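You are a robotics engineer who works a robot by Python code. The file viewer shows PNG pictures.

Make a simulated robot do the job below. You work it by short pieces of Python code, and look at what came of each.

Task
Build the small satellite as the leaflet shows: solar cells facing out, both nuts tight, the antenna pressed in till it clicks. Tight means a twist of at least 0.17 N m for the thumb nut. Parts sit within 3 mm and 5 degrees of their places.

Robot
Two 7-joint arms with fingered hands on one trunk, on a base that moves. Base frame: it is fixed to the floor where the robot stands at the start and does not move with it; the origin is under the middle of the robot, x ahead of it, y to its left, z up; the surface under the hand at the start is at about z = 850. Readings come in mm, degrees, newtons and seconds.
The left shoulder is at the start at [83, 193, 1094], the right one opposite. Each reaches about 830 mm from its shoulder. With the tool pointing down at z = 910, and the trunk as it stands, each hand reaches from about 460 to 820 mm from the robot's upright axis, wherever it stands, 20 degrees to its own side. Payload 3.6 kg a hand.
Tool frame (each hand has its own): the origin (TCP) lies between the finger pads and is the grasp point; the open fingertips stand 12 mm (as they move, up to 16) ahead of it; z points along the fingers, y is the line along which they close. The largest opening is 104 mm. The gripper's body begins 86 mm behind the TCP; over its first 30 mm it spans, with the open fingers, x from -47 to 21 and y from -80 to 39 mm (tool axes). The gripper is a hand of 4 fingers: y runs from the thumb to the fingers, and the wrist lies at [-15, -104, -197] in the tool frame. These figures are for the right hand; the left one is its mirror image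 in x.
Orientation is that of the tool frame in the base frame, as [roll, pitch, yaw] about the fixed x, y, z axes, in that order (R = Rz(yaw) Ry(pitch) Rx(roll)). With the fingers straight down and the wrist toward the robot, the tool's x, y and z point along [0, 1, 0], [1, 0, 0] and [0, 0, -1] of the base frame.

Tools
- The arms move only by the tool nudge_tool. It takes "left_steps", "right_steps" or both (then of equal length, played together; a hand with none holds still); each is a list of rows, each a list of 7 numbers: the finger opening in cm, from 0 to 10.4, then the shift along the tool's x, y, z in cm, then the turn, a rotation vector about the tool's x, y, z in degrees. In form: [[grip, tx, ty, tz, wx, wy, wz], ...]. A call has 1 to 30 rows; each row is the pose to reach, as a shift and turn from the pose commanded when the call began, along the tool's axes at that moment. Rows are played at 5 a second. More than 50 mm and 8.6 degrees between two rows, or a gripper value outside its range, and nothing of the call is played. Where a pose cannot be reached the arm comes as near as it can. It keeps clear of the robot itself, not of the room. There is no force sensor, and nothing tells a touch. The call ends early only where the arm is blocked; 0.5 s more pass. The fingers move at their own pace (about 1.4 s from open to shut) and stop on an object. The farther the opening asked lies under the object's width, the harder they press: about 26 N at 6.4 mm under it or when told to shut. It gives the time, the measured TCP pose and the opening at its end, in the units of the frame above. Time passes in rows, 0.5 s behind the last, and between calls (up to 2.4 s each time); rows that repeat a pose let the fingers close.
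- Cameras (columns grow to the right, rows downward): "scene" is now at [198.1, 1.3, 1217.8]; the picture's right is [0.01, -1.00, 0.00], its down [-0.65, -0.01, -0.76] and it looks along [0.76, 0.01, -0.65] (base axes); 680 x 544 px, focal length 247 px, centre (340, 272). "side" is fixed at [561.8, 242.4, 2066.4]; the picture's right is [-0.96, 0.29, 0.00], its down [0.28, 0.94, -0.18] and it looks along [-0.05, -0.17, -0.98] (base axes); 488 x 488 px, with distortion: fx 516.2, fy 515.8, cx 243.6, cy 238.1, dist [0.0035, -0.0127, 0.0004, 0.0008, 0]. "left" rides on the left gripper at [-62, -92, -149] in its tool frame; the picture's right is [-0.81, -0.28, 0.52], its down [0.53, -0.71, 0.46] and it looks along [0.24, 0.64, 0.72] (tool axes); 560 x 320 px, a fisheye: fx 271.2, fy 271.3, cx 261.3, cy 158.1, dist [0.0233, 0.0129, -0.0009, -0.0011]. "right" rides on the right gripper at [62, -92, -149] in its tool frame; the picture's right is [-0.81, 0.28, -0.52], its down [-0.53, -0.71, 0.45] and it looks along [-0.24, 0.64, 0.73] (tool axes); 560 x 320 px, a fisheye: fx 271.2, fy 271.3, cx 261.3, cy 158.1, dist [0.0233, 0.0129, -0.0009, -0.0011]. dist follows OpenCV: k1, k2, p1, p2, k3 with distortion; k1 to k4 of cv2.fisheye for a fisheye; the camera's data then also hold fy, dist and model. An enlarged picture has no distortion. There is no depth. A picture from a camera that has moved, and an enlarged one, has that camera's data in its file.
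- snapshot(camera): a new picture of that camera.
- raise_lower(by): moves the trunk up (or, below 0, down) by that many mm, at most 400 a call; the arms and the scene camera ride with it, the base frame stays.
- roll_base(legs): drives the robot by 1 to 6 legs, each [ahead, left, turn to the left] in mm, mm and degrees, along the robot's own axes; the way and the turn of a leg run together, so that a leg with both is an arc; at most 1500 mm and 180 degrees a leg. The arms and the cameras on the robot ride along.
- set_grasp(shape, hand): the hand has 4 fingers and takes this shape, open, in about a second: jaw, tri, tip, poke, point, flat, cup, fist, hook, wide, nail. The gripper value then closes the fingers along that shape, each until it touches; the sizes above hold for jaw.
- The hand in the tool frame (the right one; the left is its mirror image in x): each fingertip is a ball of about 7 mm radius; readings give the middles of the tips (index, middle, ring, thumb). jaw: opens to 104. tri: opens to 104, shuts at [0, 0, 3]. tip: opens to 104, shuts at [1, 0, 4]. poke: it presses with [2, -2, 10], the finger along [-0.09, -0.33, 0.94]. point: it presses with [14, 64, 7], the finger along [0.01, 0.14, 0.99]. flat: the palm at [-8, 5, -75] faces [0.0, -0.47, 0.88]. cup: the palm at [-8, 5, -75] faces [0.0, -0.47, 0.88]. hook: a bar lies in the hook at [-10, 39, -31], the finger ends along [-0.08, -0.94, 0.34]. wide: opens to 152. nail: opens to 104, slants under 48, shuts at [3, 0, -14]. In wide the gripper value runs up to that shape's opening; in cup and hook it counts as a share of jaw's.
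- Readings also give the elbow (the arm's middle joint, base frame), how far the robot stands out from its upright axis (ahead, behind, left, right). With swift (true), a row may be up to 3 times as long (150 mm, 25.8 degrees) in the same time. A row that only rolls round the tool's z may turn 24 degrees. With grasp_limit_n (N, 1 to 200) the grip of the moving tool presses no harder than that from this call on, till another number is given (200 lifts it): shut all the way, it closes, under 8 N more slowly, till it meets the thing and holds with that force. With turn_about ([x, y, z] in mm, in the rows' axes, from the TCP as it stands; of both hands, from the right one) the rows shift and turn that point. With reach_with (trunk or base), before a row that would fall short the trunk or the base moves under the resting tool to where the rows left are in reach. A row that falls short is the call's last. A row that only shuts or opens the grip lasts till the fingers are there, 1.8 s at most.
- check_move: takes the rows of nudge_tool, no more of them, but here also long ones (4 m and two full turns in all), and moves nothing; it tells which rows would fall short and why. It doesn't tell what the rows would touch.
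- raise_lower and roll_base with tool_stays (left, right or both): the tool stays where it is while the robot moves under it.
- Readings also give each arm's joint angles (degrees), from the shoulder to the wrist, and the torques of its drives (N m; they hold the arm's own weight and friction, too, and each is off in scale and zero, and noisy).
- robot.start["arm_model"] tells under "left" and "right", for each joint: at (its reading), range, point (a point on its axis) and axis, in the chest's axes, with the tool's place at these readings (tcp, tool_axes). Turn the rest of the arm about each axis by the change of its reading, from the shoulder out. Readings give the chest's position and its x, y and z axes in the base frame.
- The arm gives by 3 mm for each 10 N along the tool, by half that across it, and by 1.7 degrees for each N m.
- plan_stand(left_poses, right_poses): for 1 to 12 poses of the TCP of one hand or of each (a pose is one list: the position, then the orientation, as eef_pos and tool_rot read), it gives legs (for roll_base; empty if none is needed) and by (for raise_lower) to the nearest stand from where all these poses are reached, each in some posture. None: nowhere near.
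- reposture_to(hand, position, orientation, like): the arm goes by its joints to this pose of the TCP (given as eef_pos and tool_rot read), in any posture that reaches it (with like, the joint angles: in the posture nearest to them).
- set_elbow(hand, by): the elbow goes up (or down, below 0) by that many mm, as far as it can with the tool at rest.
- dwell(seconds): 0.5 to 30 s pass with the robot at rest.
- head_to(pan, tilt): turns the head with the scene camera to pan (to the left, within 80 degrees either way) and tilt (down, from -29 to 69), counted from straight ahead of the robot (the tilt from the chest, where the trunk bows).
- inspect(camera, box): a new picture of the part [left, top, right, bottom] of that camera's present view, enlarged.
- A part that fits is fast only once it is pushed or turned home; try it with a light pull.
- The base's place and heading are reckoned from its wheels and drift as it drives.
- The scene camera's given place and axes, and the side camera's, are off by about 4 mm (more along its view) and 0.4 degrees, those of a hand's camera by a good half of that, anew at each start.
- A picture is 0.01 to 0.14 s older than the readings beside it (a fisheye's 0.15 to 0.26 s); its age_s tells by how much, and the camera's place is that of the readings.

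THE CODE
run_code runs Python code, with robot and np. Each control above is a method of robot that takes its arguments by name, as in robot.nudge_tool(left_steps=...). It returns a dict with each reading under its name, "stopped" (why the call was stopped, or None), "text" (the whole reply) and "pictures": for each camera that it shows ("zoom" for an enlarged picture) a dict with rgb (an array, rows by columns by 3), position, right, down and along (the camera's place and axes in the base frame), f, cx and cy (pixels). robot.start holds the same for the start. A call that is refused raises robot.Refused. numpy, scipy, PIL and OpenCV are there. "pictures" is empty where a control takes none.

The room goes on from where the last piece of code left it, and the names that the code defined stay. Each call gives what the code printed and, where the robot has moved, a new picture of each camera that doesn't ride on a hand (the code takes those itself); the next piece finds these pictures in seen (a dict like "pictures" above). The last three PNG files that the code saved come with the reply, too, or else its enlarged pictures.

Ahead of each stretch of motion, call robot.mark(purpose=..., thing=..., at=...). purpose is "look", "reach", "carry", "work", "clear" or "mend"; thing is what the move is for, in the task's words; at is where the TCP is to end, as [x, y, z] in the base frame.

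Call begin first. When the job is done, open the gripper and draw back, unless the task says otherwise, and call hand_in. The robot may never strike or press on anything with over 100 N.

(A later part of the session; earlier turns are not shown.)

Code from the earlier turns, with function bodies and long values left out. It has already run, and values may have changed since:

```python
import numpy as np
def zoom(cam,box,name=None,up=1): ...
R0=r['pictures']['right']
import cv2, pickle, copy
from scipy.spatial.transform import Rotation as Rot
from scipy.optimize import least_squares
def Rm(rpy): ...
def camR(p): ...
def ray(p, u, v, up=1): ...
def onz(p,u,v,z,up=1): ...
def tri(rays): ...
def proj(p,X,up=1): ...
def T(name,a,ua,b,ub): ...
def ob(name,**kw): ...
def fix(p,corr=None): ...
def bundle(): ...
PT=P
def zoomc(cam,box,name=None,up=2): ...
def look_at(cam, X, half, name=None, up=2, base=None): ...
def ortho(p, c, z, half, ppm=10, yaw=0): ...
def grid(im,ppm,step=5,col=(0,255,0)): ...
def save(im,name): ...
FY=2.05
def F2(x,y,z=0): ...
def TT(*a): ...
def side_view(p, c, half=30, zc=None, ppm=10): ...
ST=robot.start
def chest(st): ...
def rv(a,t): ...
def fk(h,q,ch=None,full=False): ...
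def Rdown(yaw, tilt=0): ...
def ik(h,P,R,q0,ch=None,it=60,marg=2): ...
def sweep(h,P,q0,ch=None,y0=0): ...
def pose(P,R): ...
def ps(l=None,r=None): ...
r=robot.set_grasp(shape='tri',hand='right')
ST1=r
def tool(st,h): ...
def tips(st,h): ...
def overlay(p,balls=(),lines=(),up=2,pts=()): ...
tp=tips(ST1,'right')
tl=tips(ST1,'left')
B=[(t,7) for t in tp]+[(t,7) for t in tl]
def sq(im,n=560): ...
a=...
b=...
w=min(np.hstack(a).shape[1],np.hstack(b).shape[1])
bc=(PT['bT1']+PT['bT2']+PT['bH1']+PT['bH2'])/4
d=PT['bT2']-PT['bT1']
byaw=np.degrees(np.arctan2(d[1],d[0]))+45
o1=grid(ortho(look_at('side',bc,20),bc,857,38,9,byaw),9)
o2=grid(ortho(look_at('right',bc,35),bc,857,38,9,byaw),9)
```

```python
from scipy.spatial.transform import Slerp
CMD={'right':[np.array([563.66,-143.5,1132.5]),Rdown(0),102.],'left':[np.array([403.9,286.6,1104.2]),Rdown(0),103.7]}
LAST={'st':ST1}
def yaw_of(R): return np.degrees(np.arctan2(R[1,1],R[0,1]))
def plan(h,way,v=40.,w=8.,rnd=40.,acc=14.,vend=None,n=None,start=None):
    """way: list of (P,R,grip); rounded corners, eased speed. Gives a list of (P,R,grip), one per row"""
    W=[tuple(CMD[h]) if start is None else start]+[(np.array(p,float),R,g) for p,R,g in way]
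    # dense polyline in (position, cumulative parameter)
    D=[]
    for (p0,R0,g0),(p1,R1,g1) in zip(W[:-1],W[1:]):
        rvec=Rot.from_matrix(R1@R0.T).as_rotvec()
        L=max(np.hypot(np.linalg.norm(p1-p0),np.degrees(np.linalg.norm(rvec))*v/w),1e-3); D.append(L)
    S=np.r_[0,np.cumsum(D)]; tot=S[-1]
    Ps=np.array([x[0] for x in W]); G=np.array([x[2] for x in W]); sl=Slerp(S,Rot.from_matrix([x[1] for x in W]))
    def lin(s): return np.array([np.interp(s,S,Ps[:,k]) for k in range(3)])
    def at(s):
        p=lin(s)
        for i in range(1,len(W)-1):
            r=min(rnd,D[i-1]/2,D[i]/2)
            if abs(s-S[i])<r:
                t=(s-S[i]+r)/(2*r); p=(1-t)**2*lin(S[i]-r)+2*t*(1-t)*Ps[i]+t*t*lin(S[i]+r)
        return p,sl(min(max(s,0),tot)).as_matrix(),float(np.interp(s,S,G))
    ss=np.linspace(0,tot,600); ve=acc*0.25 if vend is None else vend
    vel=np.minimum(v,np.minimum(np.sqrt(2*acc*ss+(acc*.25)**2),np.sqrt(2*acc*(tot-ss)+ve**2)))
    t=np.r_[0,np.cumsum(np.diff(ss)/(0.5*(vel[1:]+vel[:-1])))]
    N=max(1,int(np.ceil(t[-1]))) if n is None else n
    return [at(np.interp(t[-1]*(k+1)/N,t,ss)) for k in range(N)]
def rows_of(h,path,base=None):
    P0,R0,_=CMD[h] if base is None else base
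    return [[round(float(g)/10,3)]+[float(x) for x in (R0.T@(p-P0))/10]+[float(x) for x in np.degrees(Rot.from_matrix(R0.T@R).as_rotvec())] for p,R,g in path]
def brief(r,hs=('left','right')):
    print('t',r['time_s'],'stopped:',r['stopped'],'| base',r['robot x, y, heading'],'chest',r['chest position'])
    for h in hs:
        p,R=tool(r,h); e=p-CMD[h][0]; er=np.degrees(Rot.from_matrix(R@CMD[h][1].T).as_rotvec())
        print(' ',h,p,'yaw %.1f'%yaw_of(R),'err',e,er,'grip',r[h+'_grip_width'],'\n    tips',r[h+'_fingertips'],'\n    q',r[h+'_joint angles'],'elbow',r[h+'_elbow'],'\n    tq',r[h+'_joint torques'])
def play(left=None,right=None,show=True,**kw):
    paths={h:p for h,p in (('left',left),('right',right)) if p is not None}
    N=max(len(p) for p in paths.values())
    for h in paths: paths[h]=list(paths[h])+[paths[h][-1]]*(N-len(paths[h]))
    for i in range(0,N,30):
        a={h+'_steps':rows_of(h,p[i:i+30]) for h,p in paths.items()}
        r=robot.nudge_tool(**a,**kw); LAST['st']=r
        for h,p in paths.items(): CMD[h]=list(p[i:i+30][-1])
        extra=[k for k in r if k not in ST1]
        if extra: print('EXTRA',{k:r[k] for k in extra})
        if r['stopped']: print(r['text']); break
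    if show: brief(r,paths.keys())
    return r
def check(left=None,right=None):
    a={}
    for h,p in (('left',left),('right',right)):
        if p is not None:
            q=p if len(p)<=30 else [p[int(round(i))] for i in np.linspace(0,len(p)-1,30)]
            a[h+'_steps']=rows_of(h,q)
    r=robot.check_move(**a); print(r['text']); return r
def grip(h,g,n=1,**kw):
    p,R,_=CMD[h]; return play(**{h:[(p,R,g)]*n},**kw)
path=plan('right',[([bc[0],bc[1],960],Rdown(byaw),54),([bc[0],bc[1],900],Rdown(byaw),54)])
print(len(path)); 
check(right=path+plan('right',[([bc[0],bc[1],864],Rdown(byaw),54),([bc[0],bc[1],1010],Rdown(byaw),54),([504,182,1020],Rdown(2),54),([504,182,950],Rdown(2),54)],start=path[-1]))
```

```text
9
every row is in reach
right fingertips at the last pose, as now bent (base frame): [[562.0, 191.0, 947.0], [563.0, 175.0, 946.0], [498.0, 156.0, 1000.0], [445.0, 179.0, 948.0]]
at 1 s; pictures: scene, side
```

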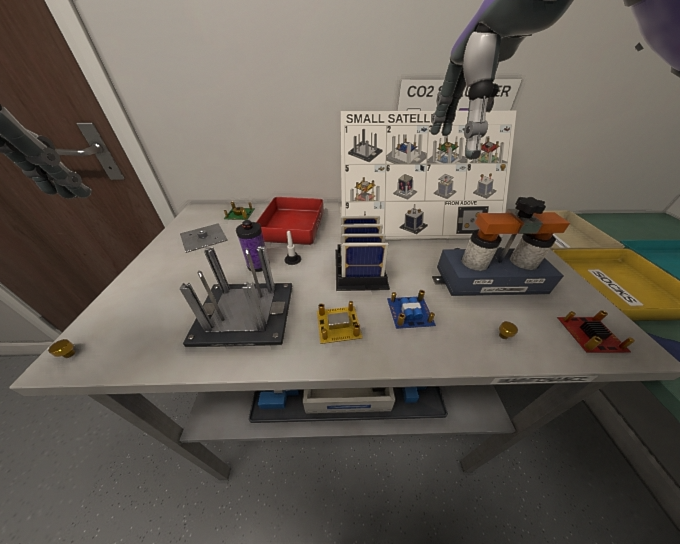

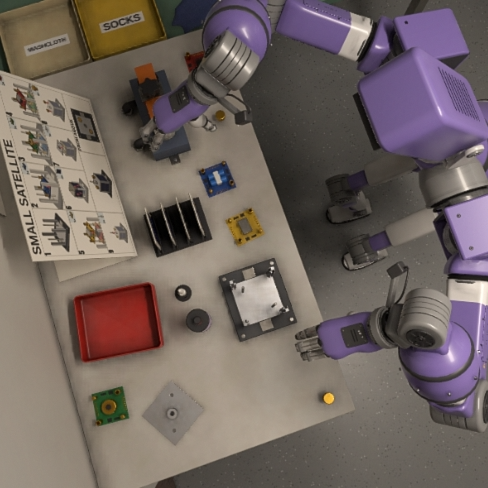

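```python
robot.mark(purpose='reach',thing='blue board',at=[511,-126,864])
r=play(right=path)
def campose(h):
    s=robot.snapshot(camera=h)['pictures'][h]; return s
s=campose('right'); print(s['position'],camR(s))
for ss,st in ((R0,ST),(s,r)):
    p_,R_=tool(st,'right'); print('cam in tool',R_.T@(ss['position']-p_), Rot.from_matrix(R_.T@camR(ss)).as_rotvec()*180/np.pi)
print('cam in cmd',CMD['right'][1].T@(s['position']-CMD['right'][0]),Rot.from_matrix(CMD['right'][1].T@camR(s)).as_rotvec()*180/np.pi)
def circ(c,rad,n=30,R=np.eye(3)):
    t=np.linspace(0,2*np.pi,n); return np.array(c)+np.stack([rad*np.cos(t),rad*np.sin(t),0*t],1)@R.T
B=[(t,7) for t in tips(r,'right')]
Ls=[circ(PT[n],3.75) for n in ('bT1','bT2','bH1','bH2')]
a=overlay(look_at('right',bc,85),B,Ls,1.5); b=overlay(look_at('scene',bc,40),B,Ls,1.5)
save(np.hstack([sq(a,700),sq(b,700)]),'a.png')
```

```text
EXTRA {"right joints allow a turn about the tool's z of": [310.0, -40.0]}
t 3.2 stopped: None | base [-1.7, -0.7, -0.0] chest [66.3, 0.8, 1104.2]
  right [ 510.3 -125.6  900.1] yaw 5.1 err [-1.04  0.65  0.1 ] [-0.18 -0.22  0.07] grip 52.7 
    tips [[8.9, 33.9, 3.8], [-9.3, 33.8, 4.1], [-24.4, -6.9, -55.2], [0.3, -35.1, 3.0]] 
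    q [108.9, 50.2, -73.0, 125.5, -128.3, 85.7, -113.3] elbow [298.2, -414.5, 1049.0] 
    tq [14.39, 0.69, 6.36, 0.9, -0.66, -0.45, 0.05]
[ 413.8  -73.1 1049.4] [[ 0.34 -0.66  0.67]
 [-0.78 -0.6  -0.19]
 [ 0.52 -0.45 -0.72]]
cam in tool [  62.8   -90.64 -149.66] [-33.38  48.17 142.49]
cam in tool [  60.35  -90.93 -149.83] [-33.44  48.14 142.5 ]
cam in cmd [  61.5  -92.5 -149.4] [-33.71  48.33 142.29]
at 3 s; pictures: scene, side, a.png
```

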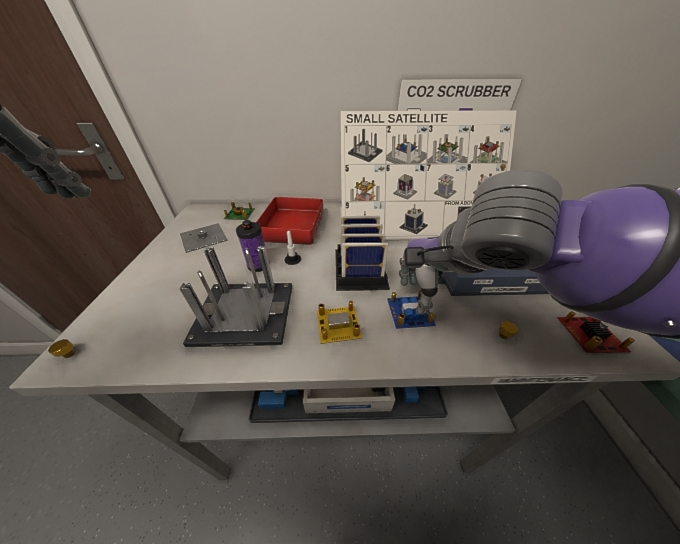

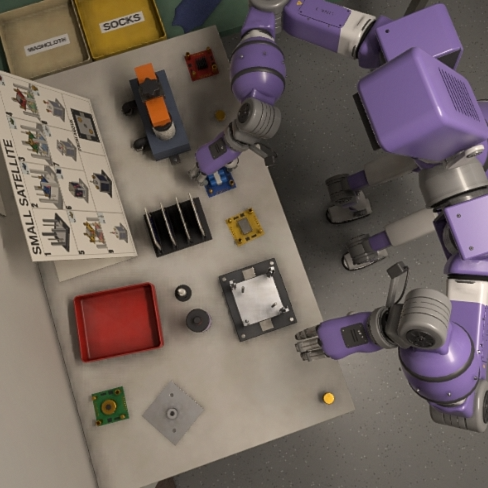

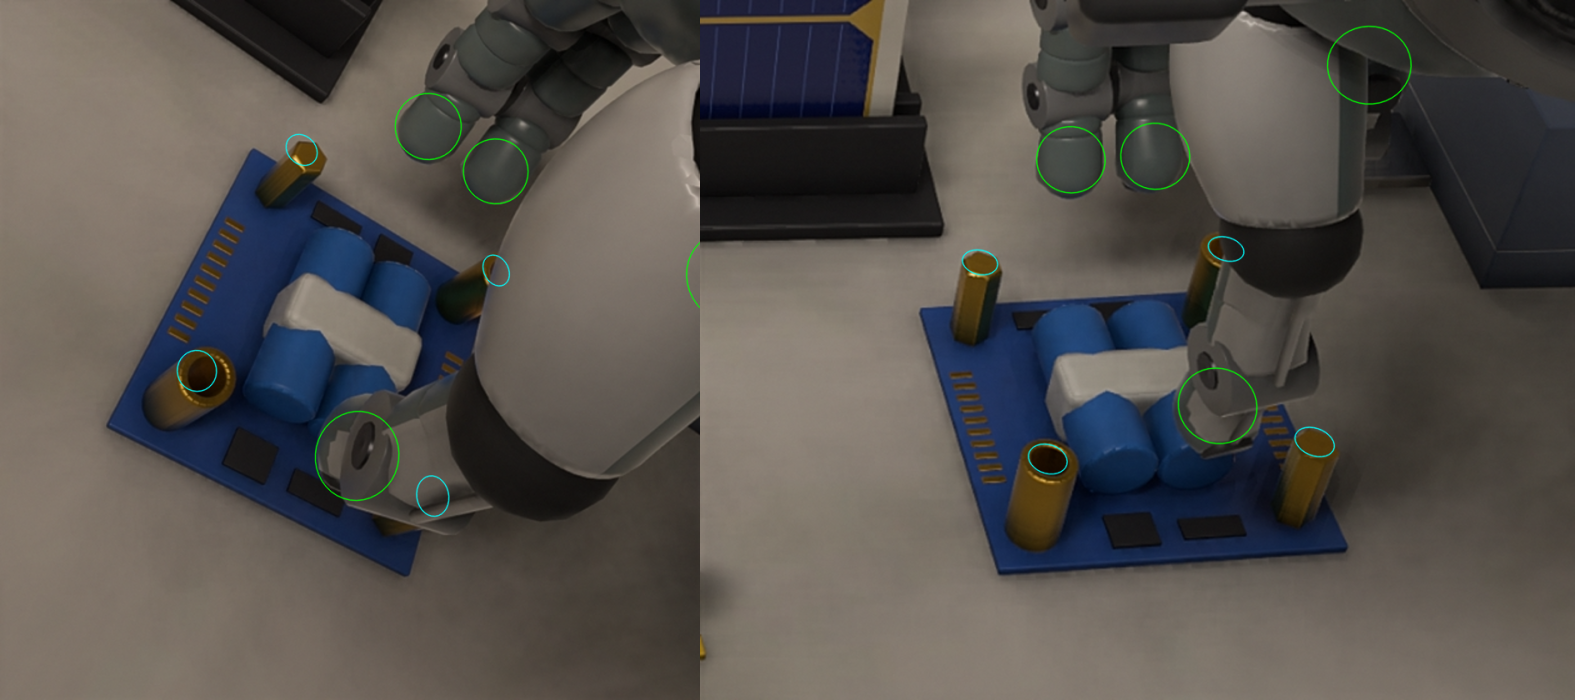

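```python
r=play(right=plan('right',[([bc[0],bc[1]-0.5,864],Rdown(byaw),54)],v=15,acc=8))
r=grip('right',30,grasp_limit_n=15)
B=[(t,7) for t in tips(r,'right')]
a=overlay(look_at('right',bc,95),B,Ls,1.5); b=overlay(look_at('scene',bc,35),B,Ls,1.5)
save(np.hstack([sq(a,700),sq(b,700)]),'a.png')
```

```text
EXTRA {"right joints allow a turn about the tool's z of": [300.0, -40.0]}
t 4.3 stopped: None | base [-1.7, -0.7, -0.0] chest [66.4, 0.8, 1104.2]
  right [ 512.5 -126.6  865.1] yaw 5.2 err [1.16 0.15 1.1 ] [-0.18 -0.22  0.17] grip 53.5 
    tips [[8.9, 33.9, 3.8], [-9.3, 33.8, 4.1], [-24.4, -6.9, -55.2], [0.3, -35.1, 3.0]] 
    q [104.8, 50.3, -75.4, 124.8, -133.6, 82.3, -112.5] elbow [295.5, -414.4, 1030.8] 
    tq [13.91, 1.33, 6.27, 1.62, -0.73, -0.36, 0.1]
EXTRA {"right joints allow a turn about the tool's z of": [300.0, -40.0]}
t 5.7 stopped: None | base [-1.7, -0.7, -0.0] chest [66.3, 0.8, 1104.2]
  right [ 512.4 -126.6  865.2] yaw 5.2 err [1.06 0.15 1.2 ] [-0.17 -0.32  0.17] grip 36.0 
    tips [[9.6, 26.8, 3.8], [-8.7, 26.2, 4.2], [-24.9, -6.5, -61.8], [0.4, -23.8, 3.4]] 
    q [104.8, 50.3, -75.4, 124.8, -133.6, 82.3, -112.4] elbow [295.5, -414.4, 1030.8] 
    tq [14.27, 0.62, 5.91, 1.4, -0.42, -0.24, 0.07]
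at 6 s; pictures: scene, side, a.png
```

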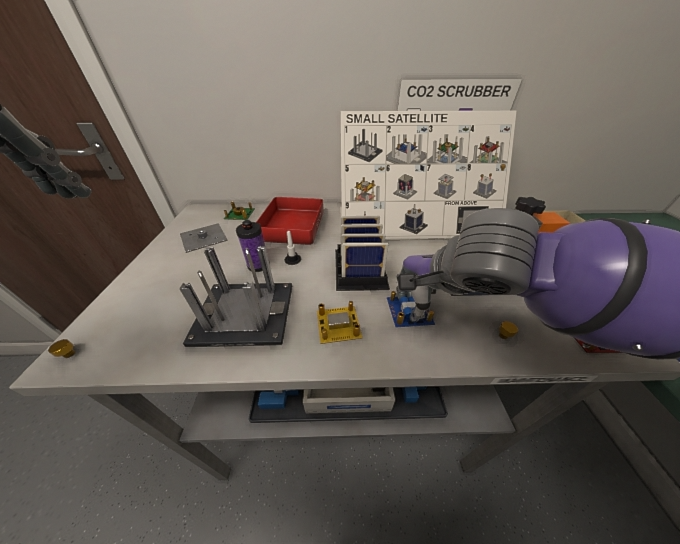

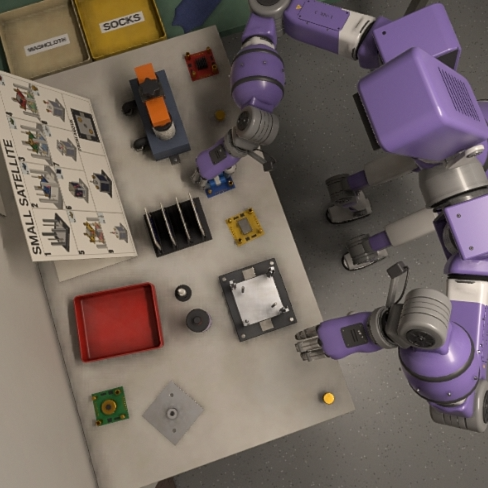

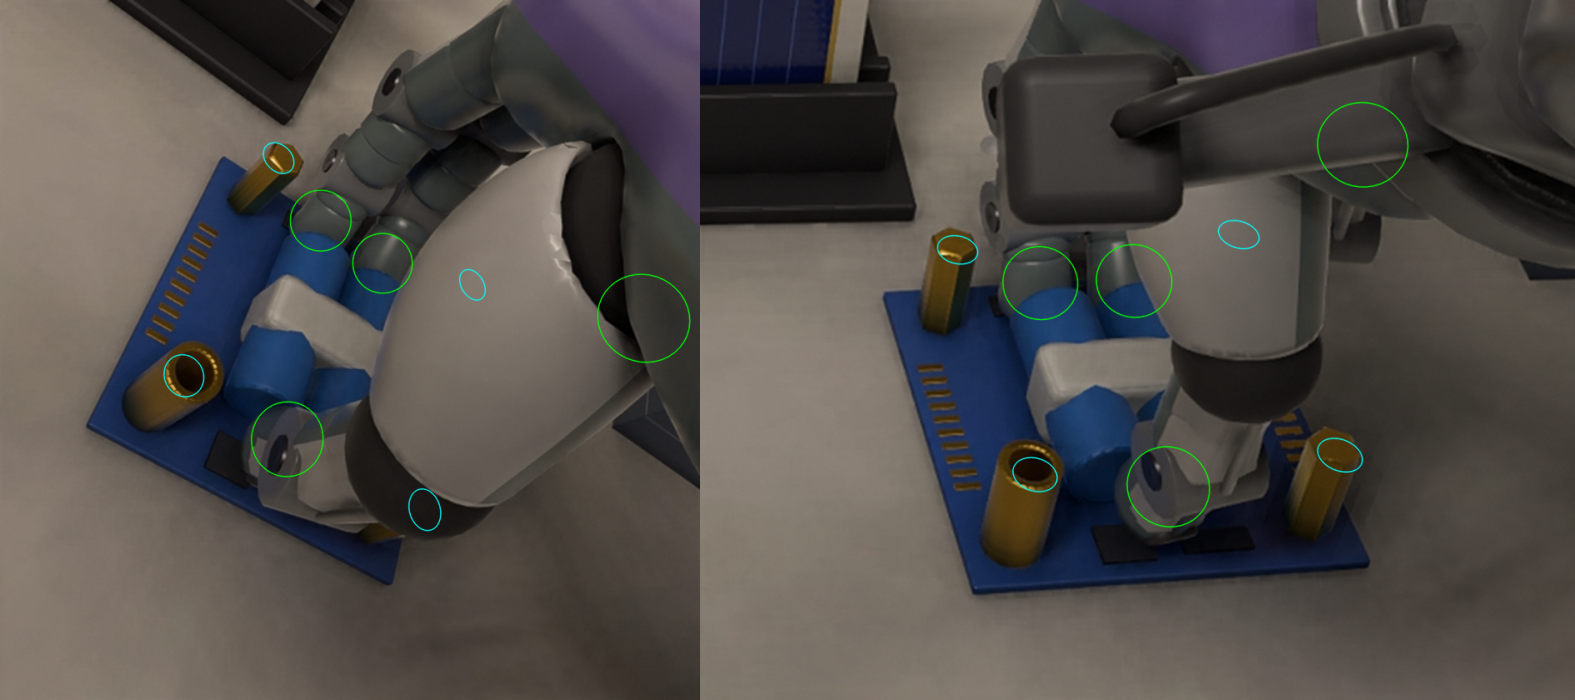

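```python
robot.mark(purpose='carry',thing='blue board',at=[503,182,955])
pr=plan('right',[([511,-126.7,950],Rdown(byaw),30),([505,40,1025],Rdown(3),30),([503,181.3,1025],Rdown(FY),30),([503,181.3,1000],Rdown(FY),30)])
pl=plan('left',[([450,400,1040],Rdown(-35),103.7)],n=len(pr)-4)
print(len(pr)); 
r=play(left=pl,right=pr)
V={}
def view(key,cam,X,half,up=2,name=None,balls=(),lines=(),pts=()):
    p=look_at(cam,X,half); p['up']=up; V[key]=p
    im=overlay(p,balls,lines,up,pts)
    if name: save(im,name)
    return im
c=F2(0,0,985)
view('r','right',c,120,2,'a.png'); view('l','left',c,75,2,'b.png'); view('s','scene',c,62,1.6,'c.png')
```

```text
14
EXTRA {"left joints allow a turn about the tool's z of": [60.0, -80.0], "right joints allow a turn about the tool's z of": [30.0, -60.0]}
t 8.8 stopped: None | base [-1.7, -0.7, -0.0] chest [66.5, -0.1, 1103.0]
  left [ 449.6  397.3 1040.7] yaw -35.0 err [-0.4 -2.7  0.7] [ 0.3  -0.09  0.  ] grip 103.7 
    tips [[-6.0, 57.9, 3.0], [11.1, 58.9, 3.8], [28.0, 59.6, 0.5], [0.6, -59.5, 1.6]] 
    q [87.9, 86.8, -25.6, 101.1, 106.3, -84.1, -18.2] elbow [123.9, 503.7, 1096.7] 
    tq [6.77, 7.65, 7.22, 0.8, 0.3, 0.82, 0.02]
  right [502.3 181.8 999.2] yaw 2.1 err [-0.7  0.5 -0.8] [-0.    0.1   0.05] grip 35.5 
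    tips [[7.6, 24.4, 3.9], [-9.2, 25.2, 3.9], [-24.1, -4.2, -65.8], [1.1, -23.7, 2.7]] 
    q [141.0, -7.1, -89.6, 83.5, -109.1, 89.2, -91.3] elbow [376.5, -126.2, 1187.7] 
    tq [16.09, 2.19, 6.15, -0.99, -0.63, -0.3, 0.15]
at 9 s; pictures: scene, side, a.png, b.png, c.png
```

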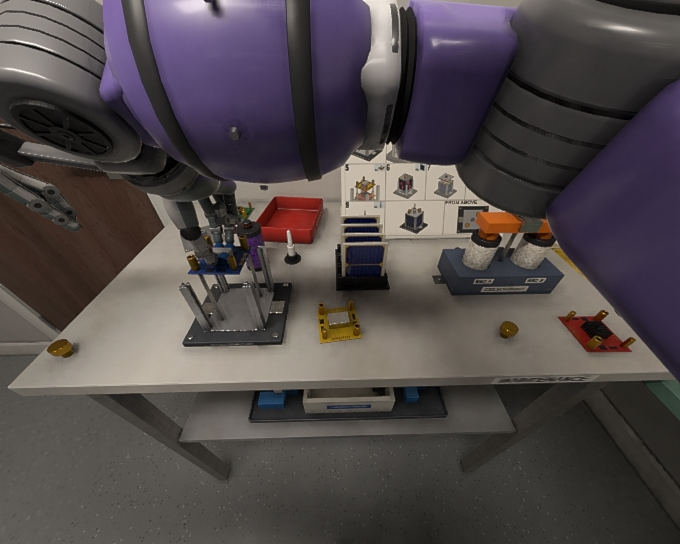

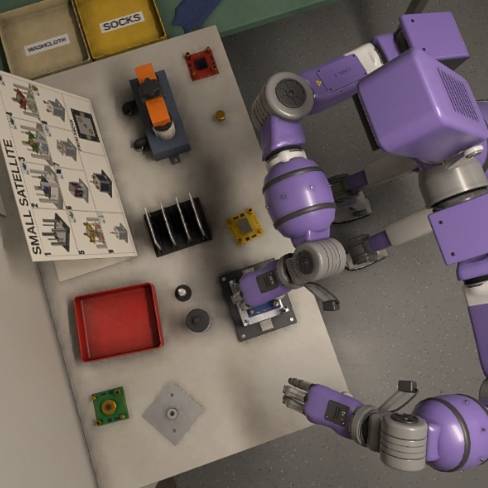

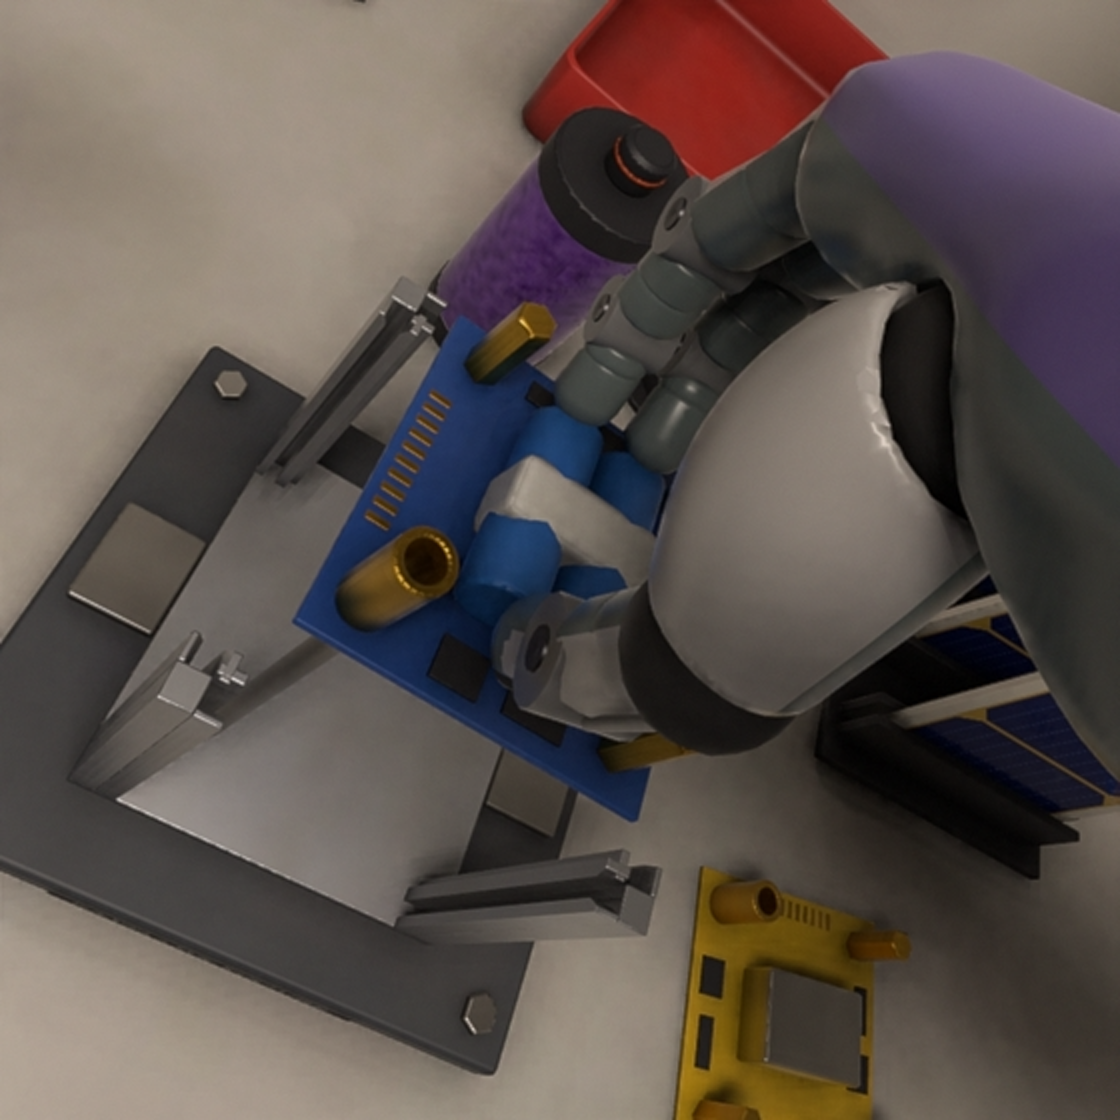

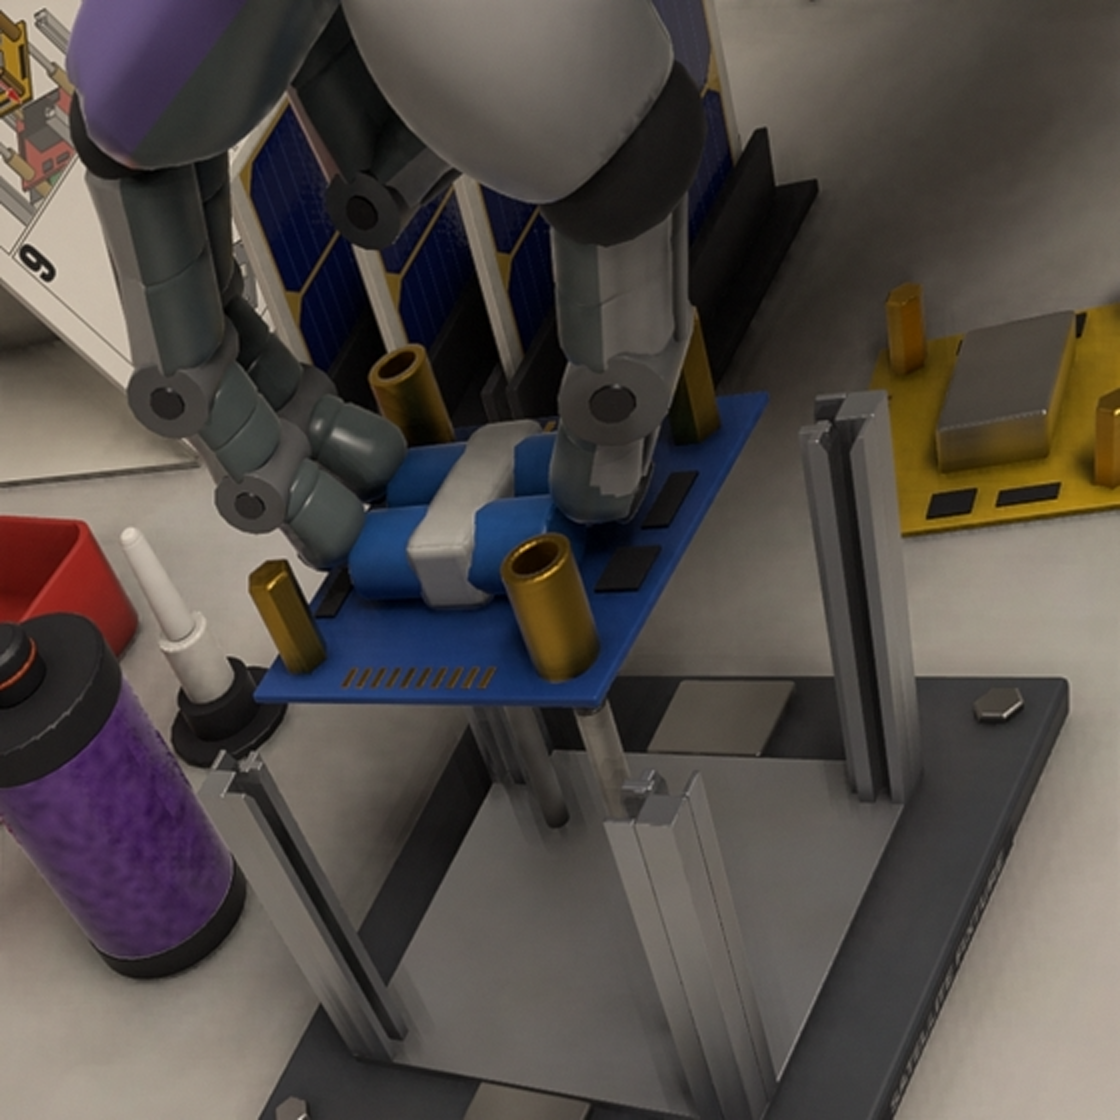

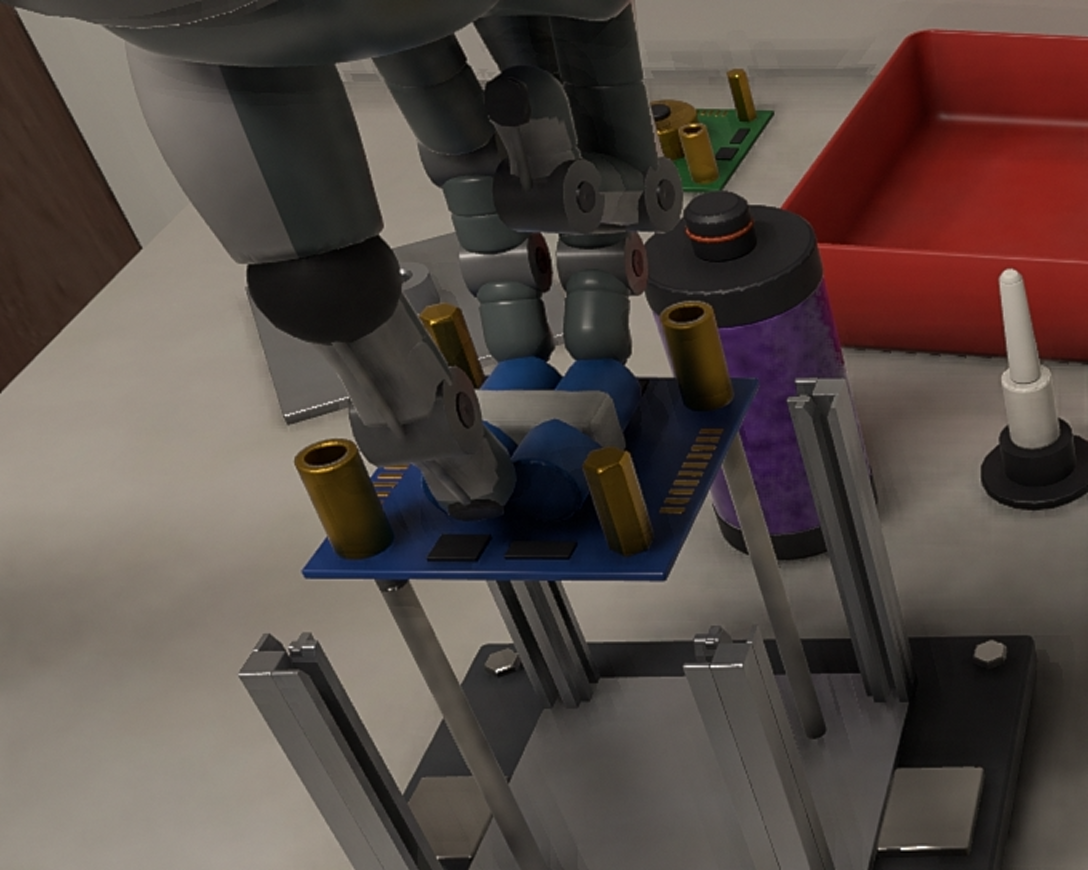

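```python
BM={'NL':(-35.8,35.8,1.6),'NR':(-35.8,-35.8,1.6),'FL':(35.8,35.8,1.6),'FR':(35.8,-35.8,1.6),'tNL':(-27,27,24.6),'tFR':(27,-27,24.6),'hFL':(27,27,24.6),'hNR':(-27,-27,24.6)}
LM={n:PT[n].copy() for n in PT}
def fitpose(obs,model,P0,R0,sig=(1.2,0.2),prior=(10,6),verbose=True):
    """obs: {view:{name:(u,v)}}; names in model are on the moving part, others are fixed landmarks"""
    keys=list(obs)
    def res(x,det=False):
        R=Rot.from_rotvec(np.radians(x[3:6])).as_matrix()@R0; Pp=P0+x[:3]; r=[];D=[]
        for i,k in enumerate(keys):
            c=x[6+6*i:12+6*i]; p=fix(V[k],c)
            for n,uv in obs[k].items():
                X=Pp+R@np.array(model[n]) if n in model else LM[n]
                e=proj(p,X,V[k]['up'])[0]-uv; r+=list(e/1.5); D.append((k,n,e))
            r+=list(c[:3]/sig[0])+list(c[3:]/sig[1])
        r+=list(x[:3]/prior[0])+list(x[3:6]/prior[1])
        return (Pp,R,D) if det else np.array(r)
    s=least_squares(res,np.zeros(6+6*len(keys)),loss='soft_l1')
    Pp,R,D=res(s.x,True); cov=np.linalg.inv(s.jac.T@s.jac)
    for i,k in enumerate(keys): V[k+'*']=fix(V[k],s.x[6+6*i:12+6*i])
    if verbose:
        print('pose',Pp,'rpy',Rot.from_matrix(R).as_euler('xyz',degrees=True),'sd',np.sqrt(np.diag(cov))[:6],'rms px %.2f'%np.sqrt(np.mean([e@e for _,_,e in D])))
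        for i,k in enumerate(keys): print('  view',k,'shift(world)',camR(V[k])@s.x[6+6*i:9+6*i],'rot',s.x[9+6*i:12+6*i])
        print('  big:',[(k,n,e.round(1)) for k,n,e in D if np.linalg.norm(e)>3.5])
    return Pp,R
def Rz(a): return Rot.from_euler('z',a,degrees=True).as_matrix()
obs={'r':{'NL':(294,620),'NR':(637,817),'FL':(460,316),'tNL':(426,561),'hFL':(539,321),'railNL':(184,688),'railNR':(638,910),'railFL':(409,293),'boltFL':(231,383),'boltNR':(480,1014)},
 'l':{'NL':(602,699),'NR':(768,393),'FL':(254,697),'tNL':(536,557),'tFR':(397,365),'hFL':(269,573),'railNL':(659,810),'railNR':(863,405),'railFL':(217,786),'boltNR':(999,703)},
 's':{'NL':(304,572),'NR':(665,575),'FR':(758,380),'tNL':(326,455),'tFR':(687,314),'hNR':(607,459),'hFL':(440,313),'railNL':(262,662),'railNR':(729,654),'railFR':(829,387),'boltFR':(990,652),'boltFL':(501,659)}}
Pb,Rb=fitpose(obs,BM,F2(0,0,985),Rz(FY))
print('tube bottoms',Pb+Rb@np.array([-27,27,0]),Pb+Rb@np.array([27,-27,0]),'rods',LM['rodNL'],LM['rodFR'])
```

```text
pose [503.66 182.45 976.32] rpy [1.83 1.57 1.04] sd [0.26 0.21 0.3  0.29 0.26 0.18] rms px 3.25
  view r shift(world) [-1.08  0.71  3.99] rot [ 0.24  0.03 -0.22]
  view l shift(world) [ 0.45  0.82 -0.62] rot [-0.01 -0.   -0.02]
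  view s shift(world) [-0.02 -1.05  1.36] rot [-0.1  -0.04  0.19]
  big: [('r', 'railNL', array([-1.1, -7.2])), ('r', 'railFL', array([ 1.6, -6.1])), ('r', 'boltFL', array([-1.2, -3.5])), ('l', 'NL', array([-4.2,  1.4])), ('l', 'NR', array([-0.2,  4.1])), ('l', 'railFL', array([-2.6, -2.5])), ('s', 'hFL', array([-0.3, -4.5])), ('s', 'railNL', array([0.2, 6.3])), ('s', 'railNR', array([1.6, 3.7]))]
tube bottoms [476.21 208.94 977.92] [531.12 155.96 974.71] rods [476.09 207.72 975.95] [532.09 155.63 976.  ]
at 9 s; pictures: none, as the robot has not moved
```

```python
def board_lines(P_,R_):
    L=[P_+np.array([BM[n] for n in ('NL','NR','FR','FL','NL')])@R_.T]
    for n in ('tNL','tFR','hFL','hNR'): L.append(circ(P_+R_@np.array(BM[n]),3.75,R=R_))
    return L
def frame_lines():
    L=[]
    for sx in (1,-1):
        for sy in (1,-1):
            L.append([F2(sx*a,sy*b,RAILZ) for a,b in ((43.6,43.6),(49.9,43.6),(49.9,49.9),(43.6,49.9),(43.6,43.6))])
    for n in ('rodNL','rodFR'): L.append([LM[n],LM[n]-[0,0,112]]); L.append(circ(LM[n],2))
    for n in ('boltNL','boltNR','boltFL','boltFR'): L.append(circ(LM[n],4))
    return L
RAILZ=964.3
B=[(t,7) for t in tips(r,'right')]
for k,nm in (('r','a.png'),('l','b.png'),('s','c.png')):
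    save(overlay(V[k+'*'],B,board_lines(Pb,Rb)+frame_lines(),V[k]['up']),nm)
```

```text
at 9 s; pictures: a.png, b.png, c.png
```

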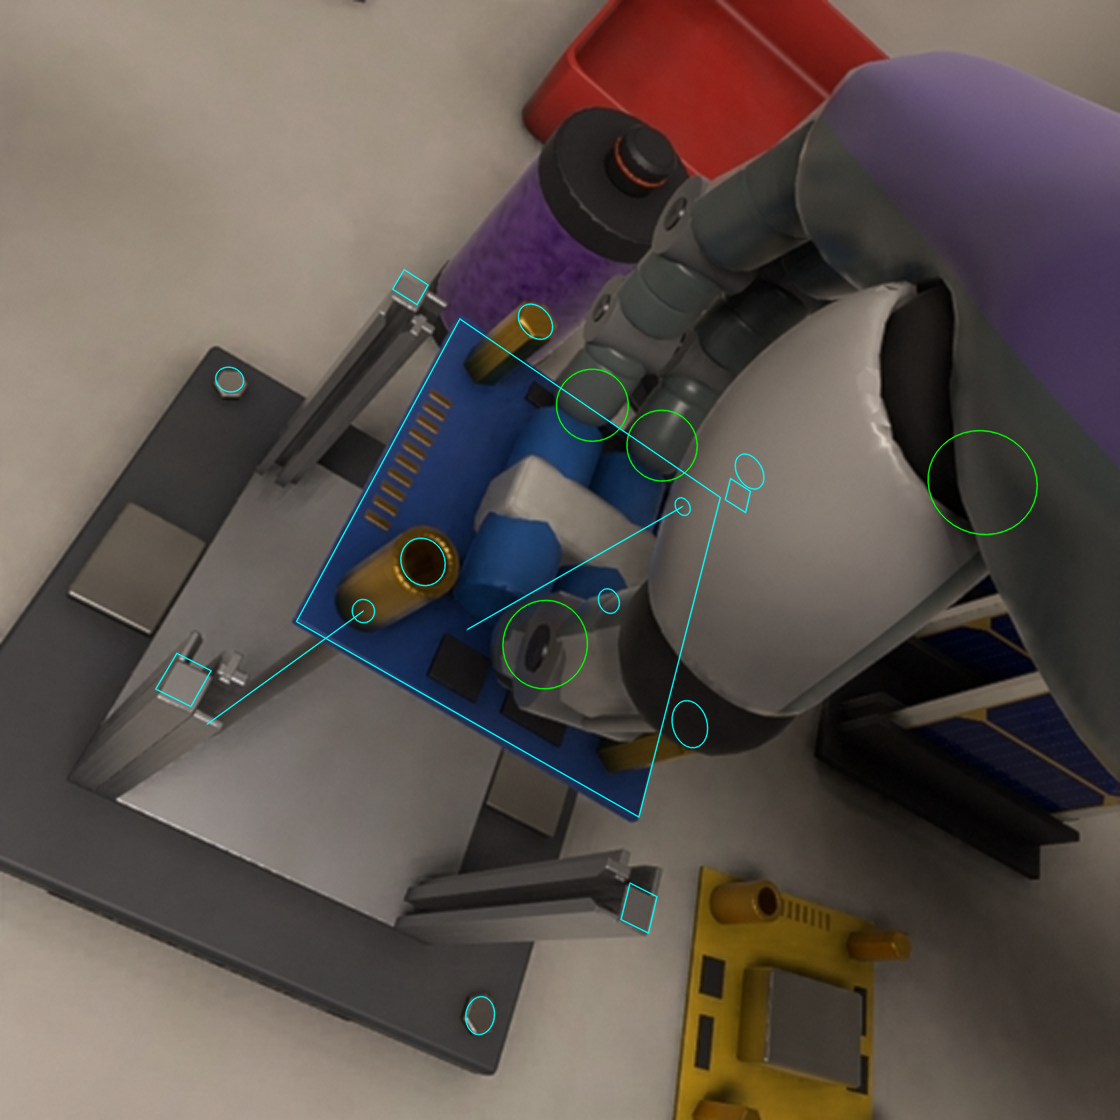

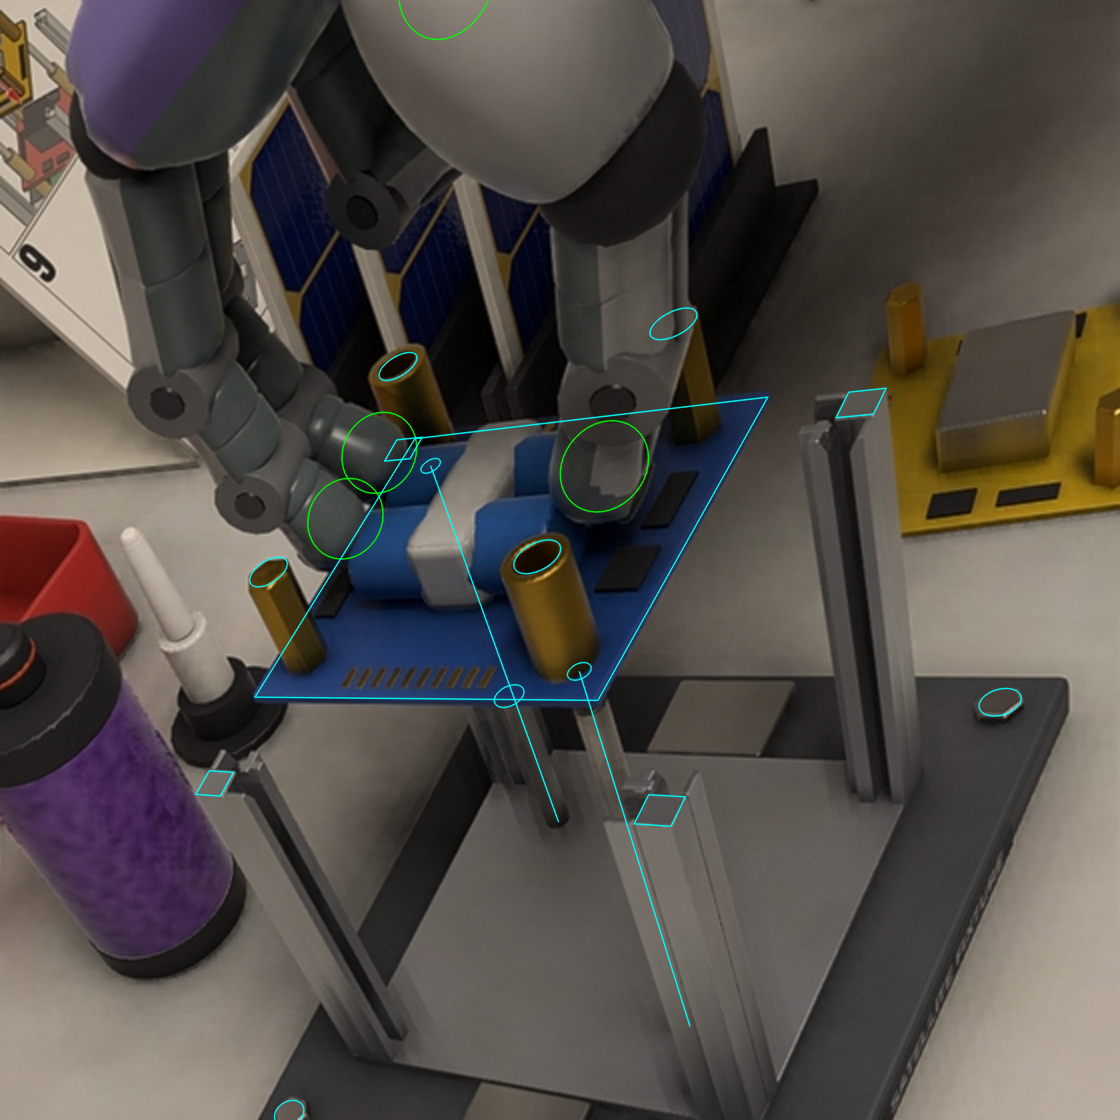

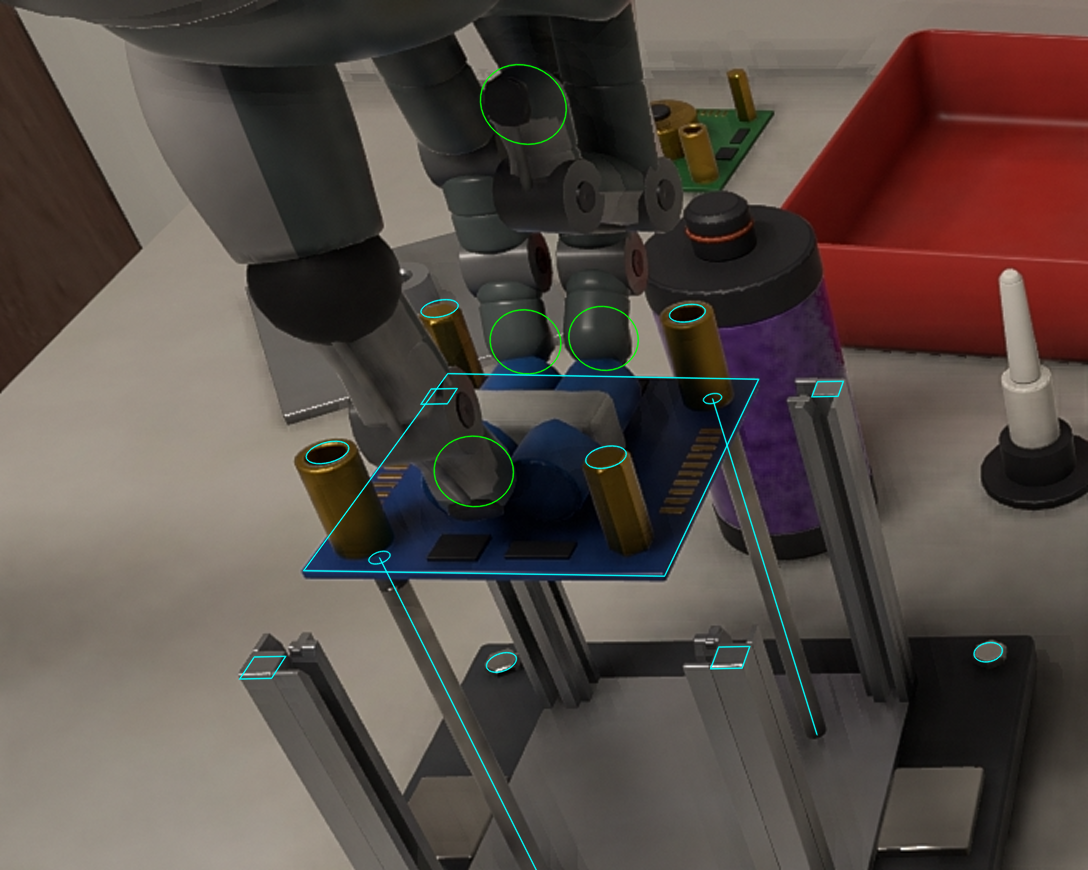

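```python
old={k:V[k] for k in 'rls'}
view('r','right',c,120,2); view('l','left',c,75,2); view('s','scene',c,62,1.6)
for k in 'rls':
    print(k,V[k]['position']-old[k]['position'],V[k]['age_s'],old[k]['age_s'],V[k]['cx']-old[k]['cx'],V[k]['cy']-old[k]['cy'],np.abs(V[k]['rgb'].astype(int)-old[k]['rgb']).mean())
save(overlay(V['r'],(),(),2),'a.png'); save(overlay(V['l'],(),(),2),'b.png'); save(overlay(V['s'],(),(),1.6),'c.png')
```

```text
r [0. 0. 0.] 0.224 0.224 0.0 0.0 5.908637329931973
l [0. 0. 0.] 0.175 0.175 0.0 0.0 0.9257886904761905
s [0. 0. 0.] 0.045 0.045 0.0 0.0 0.8075115340253749
at 9 s; pictures: a.png, b.png, c.png
```

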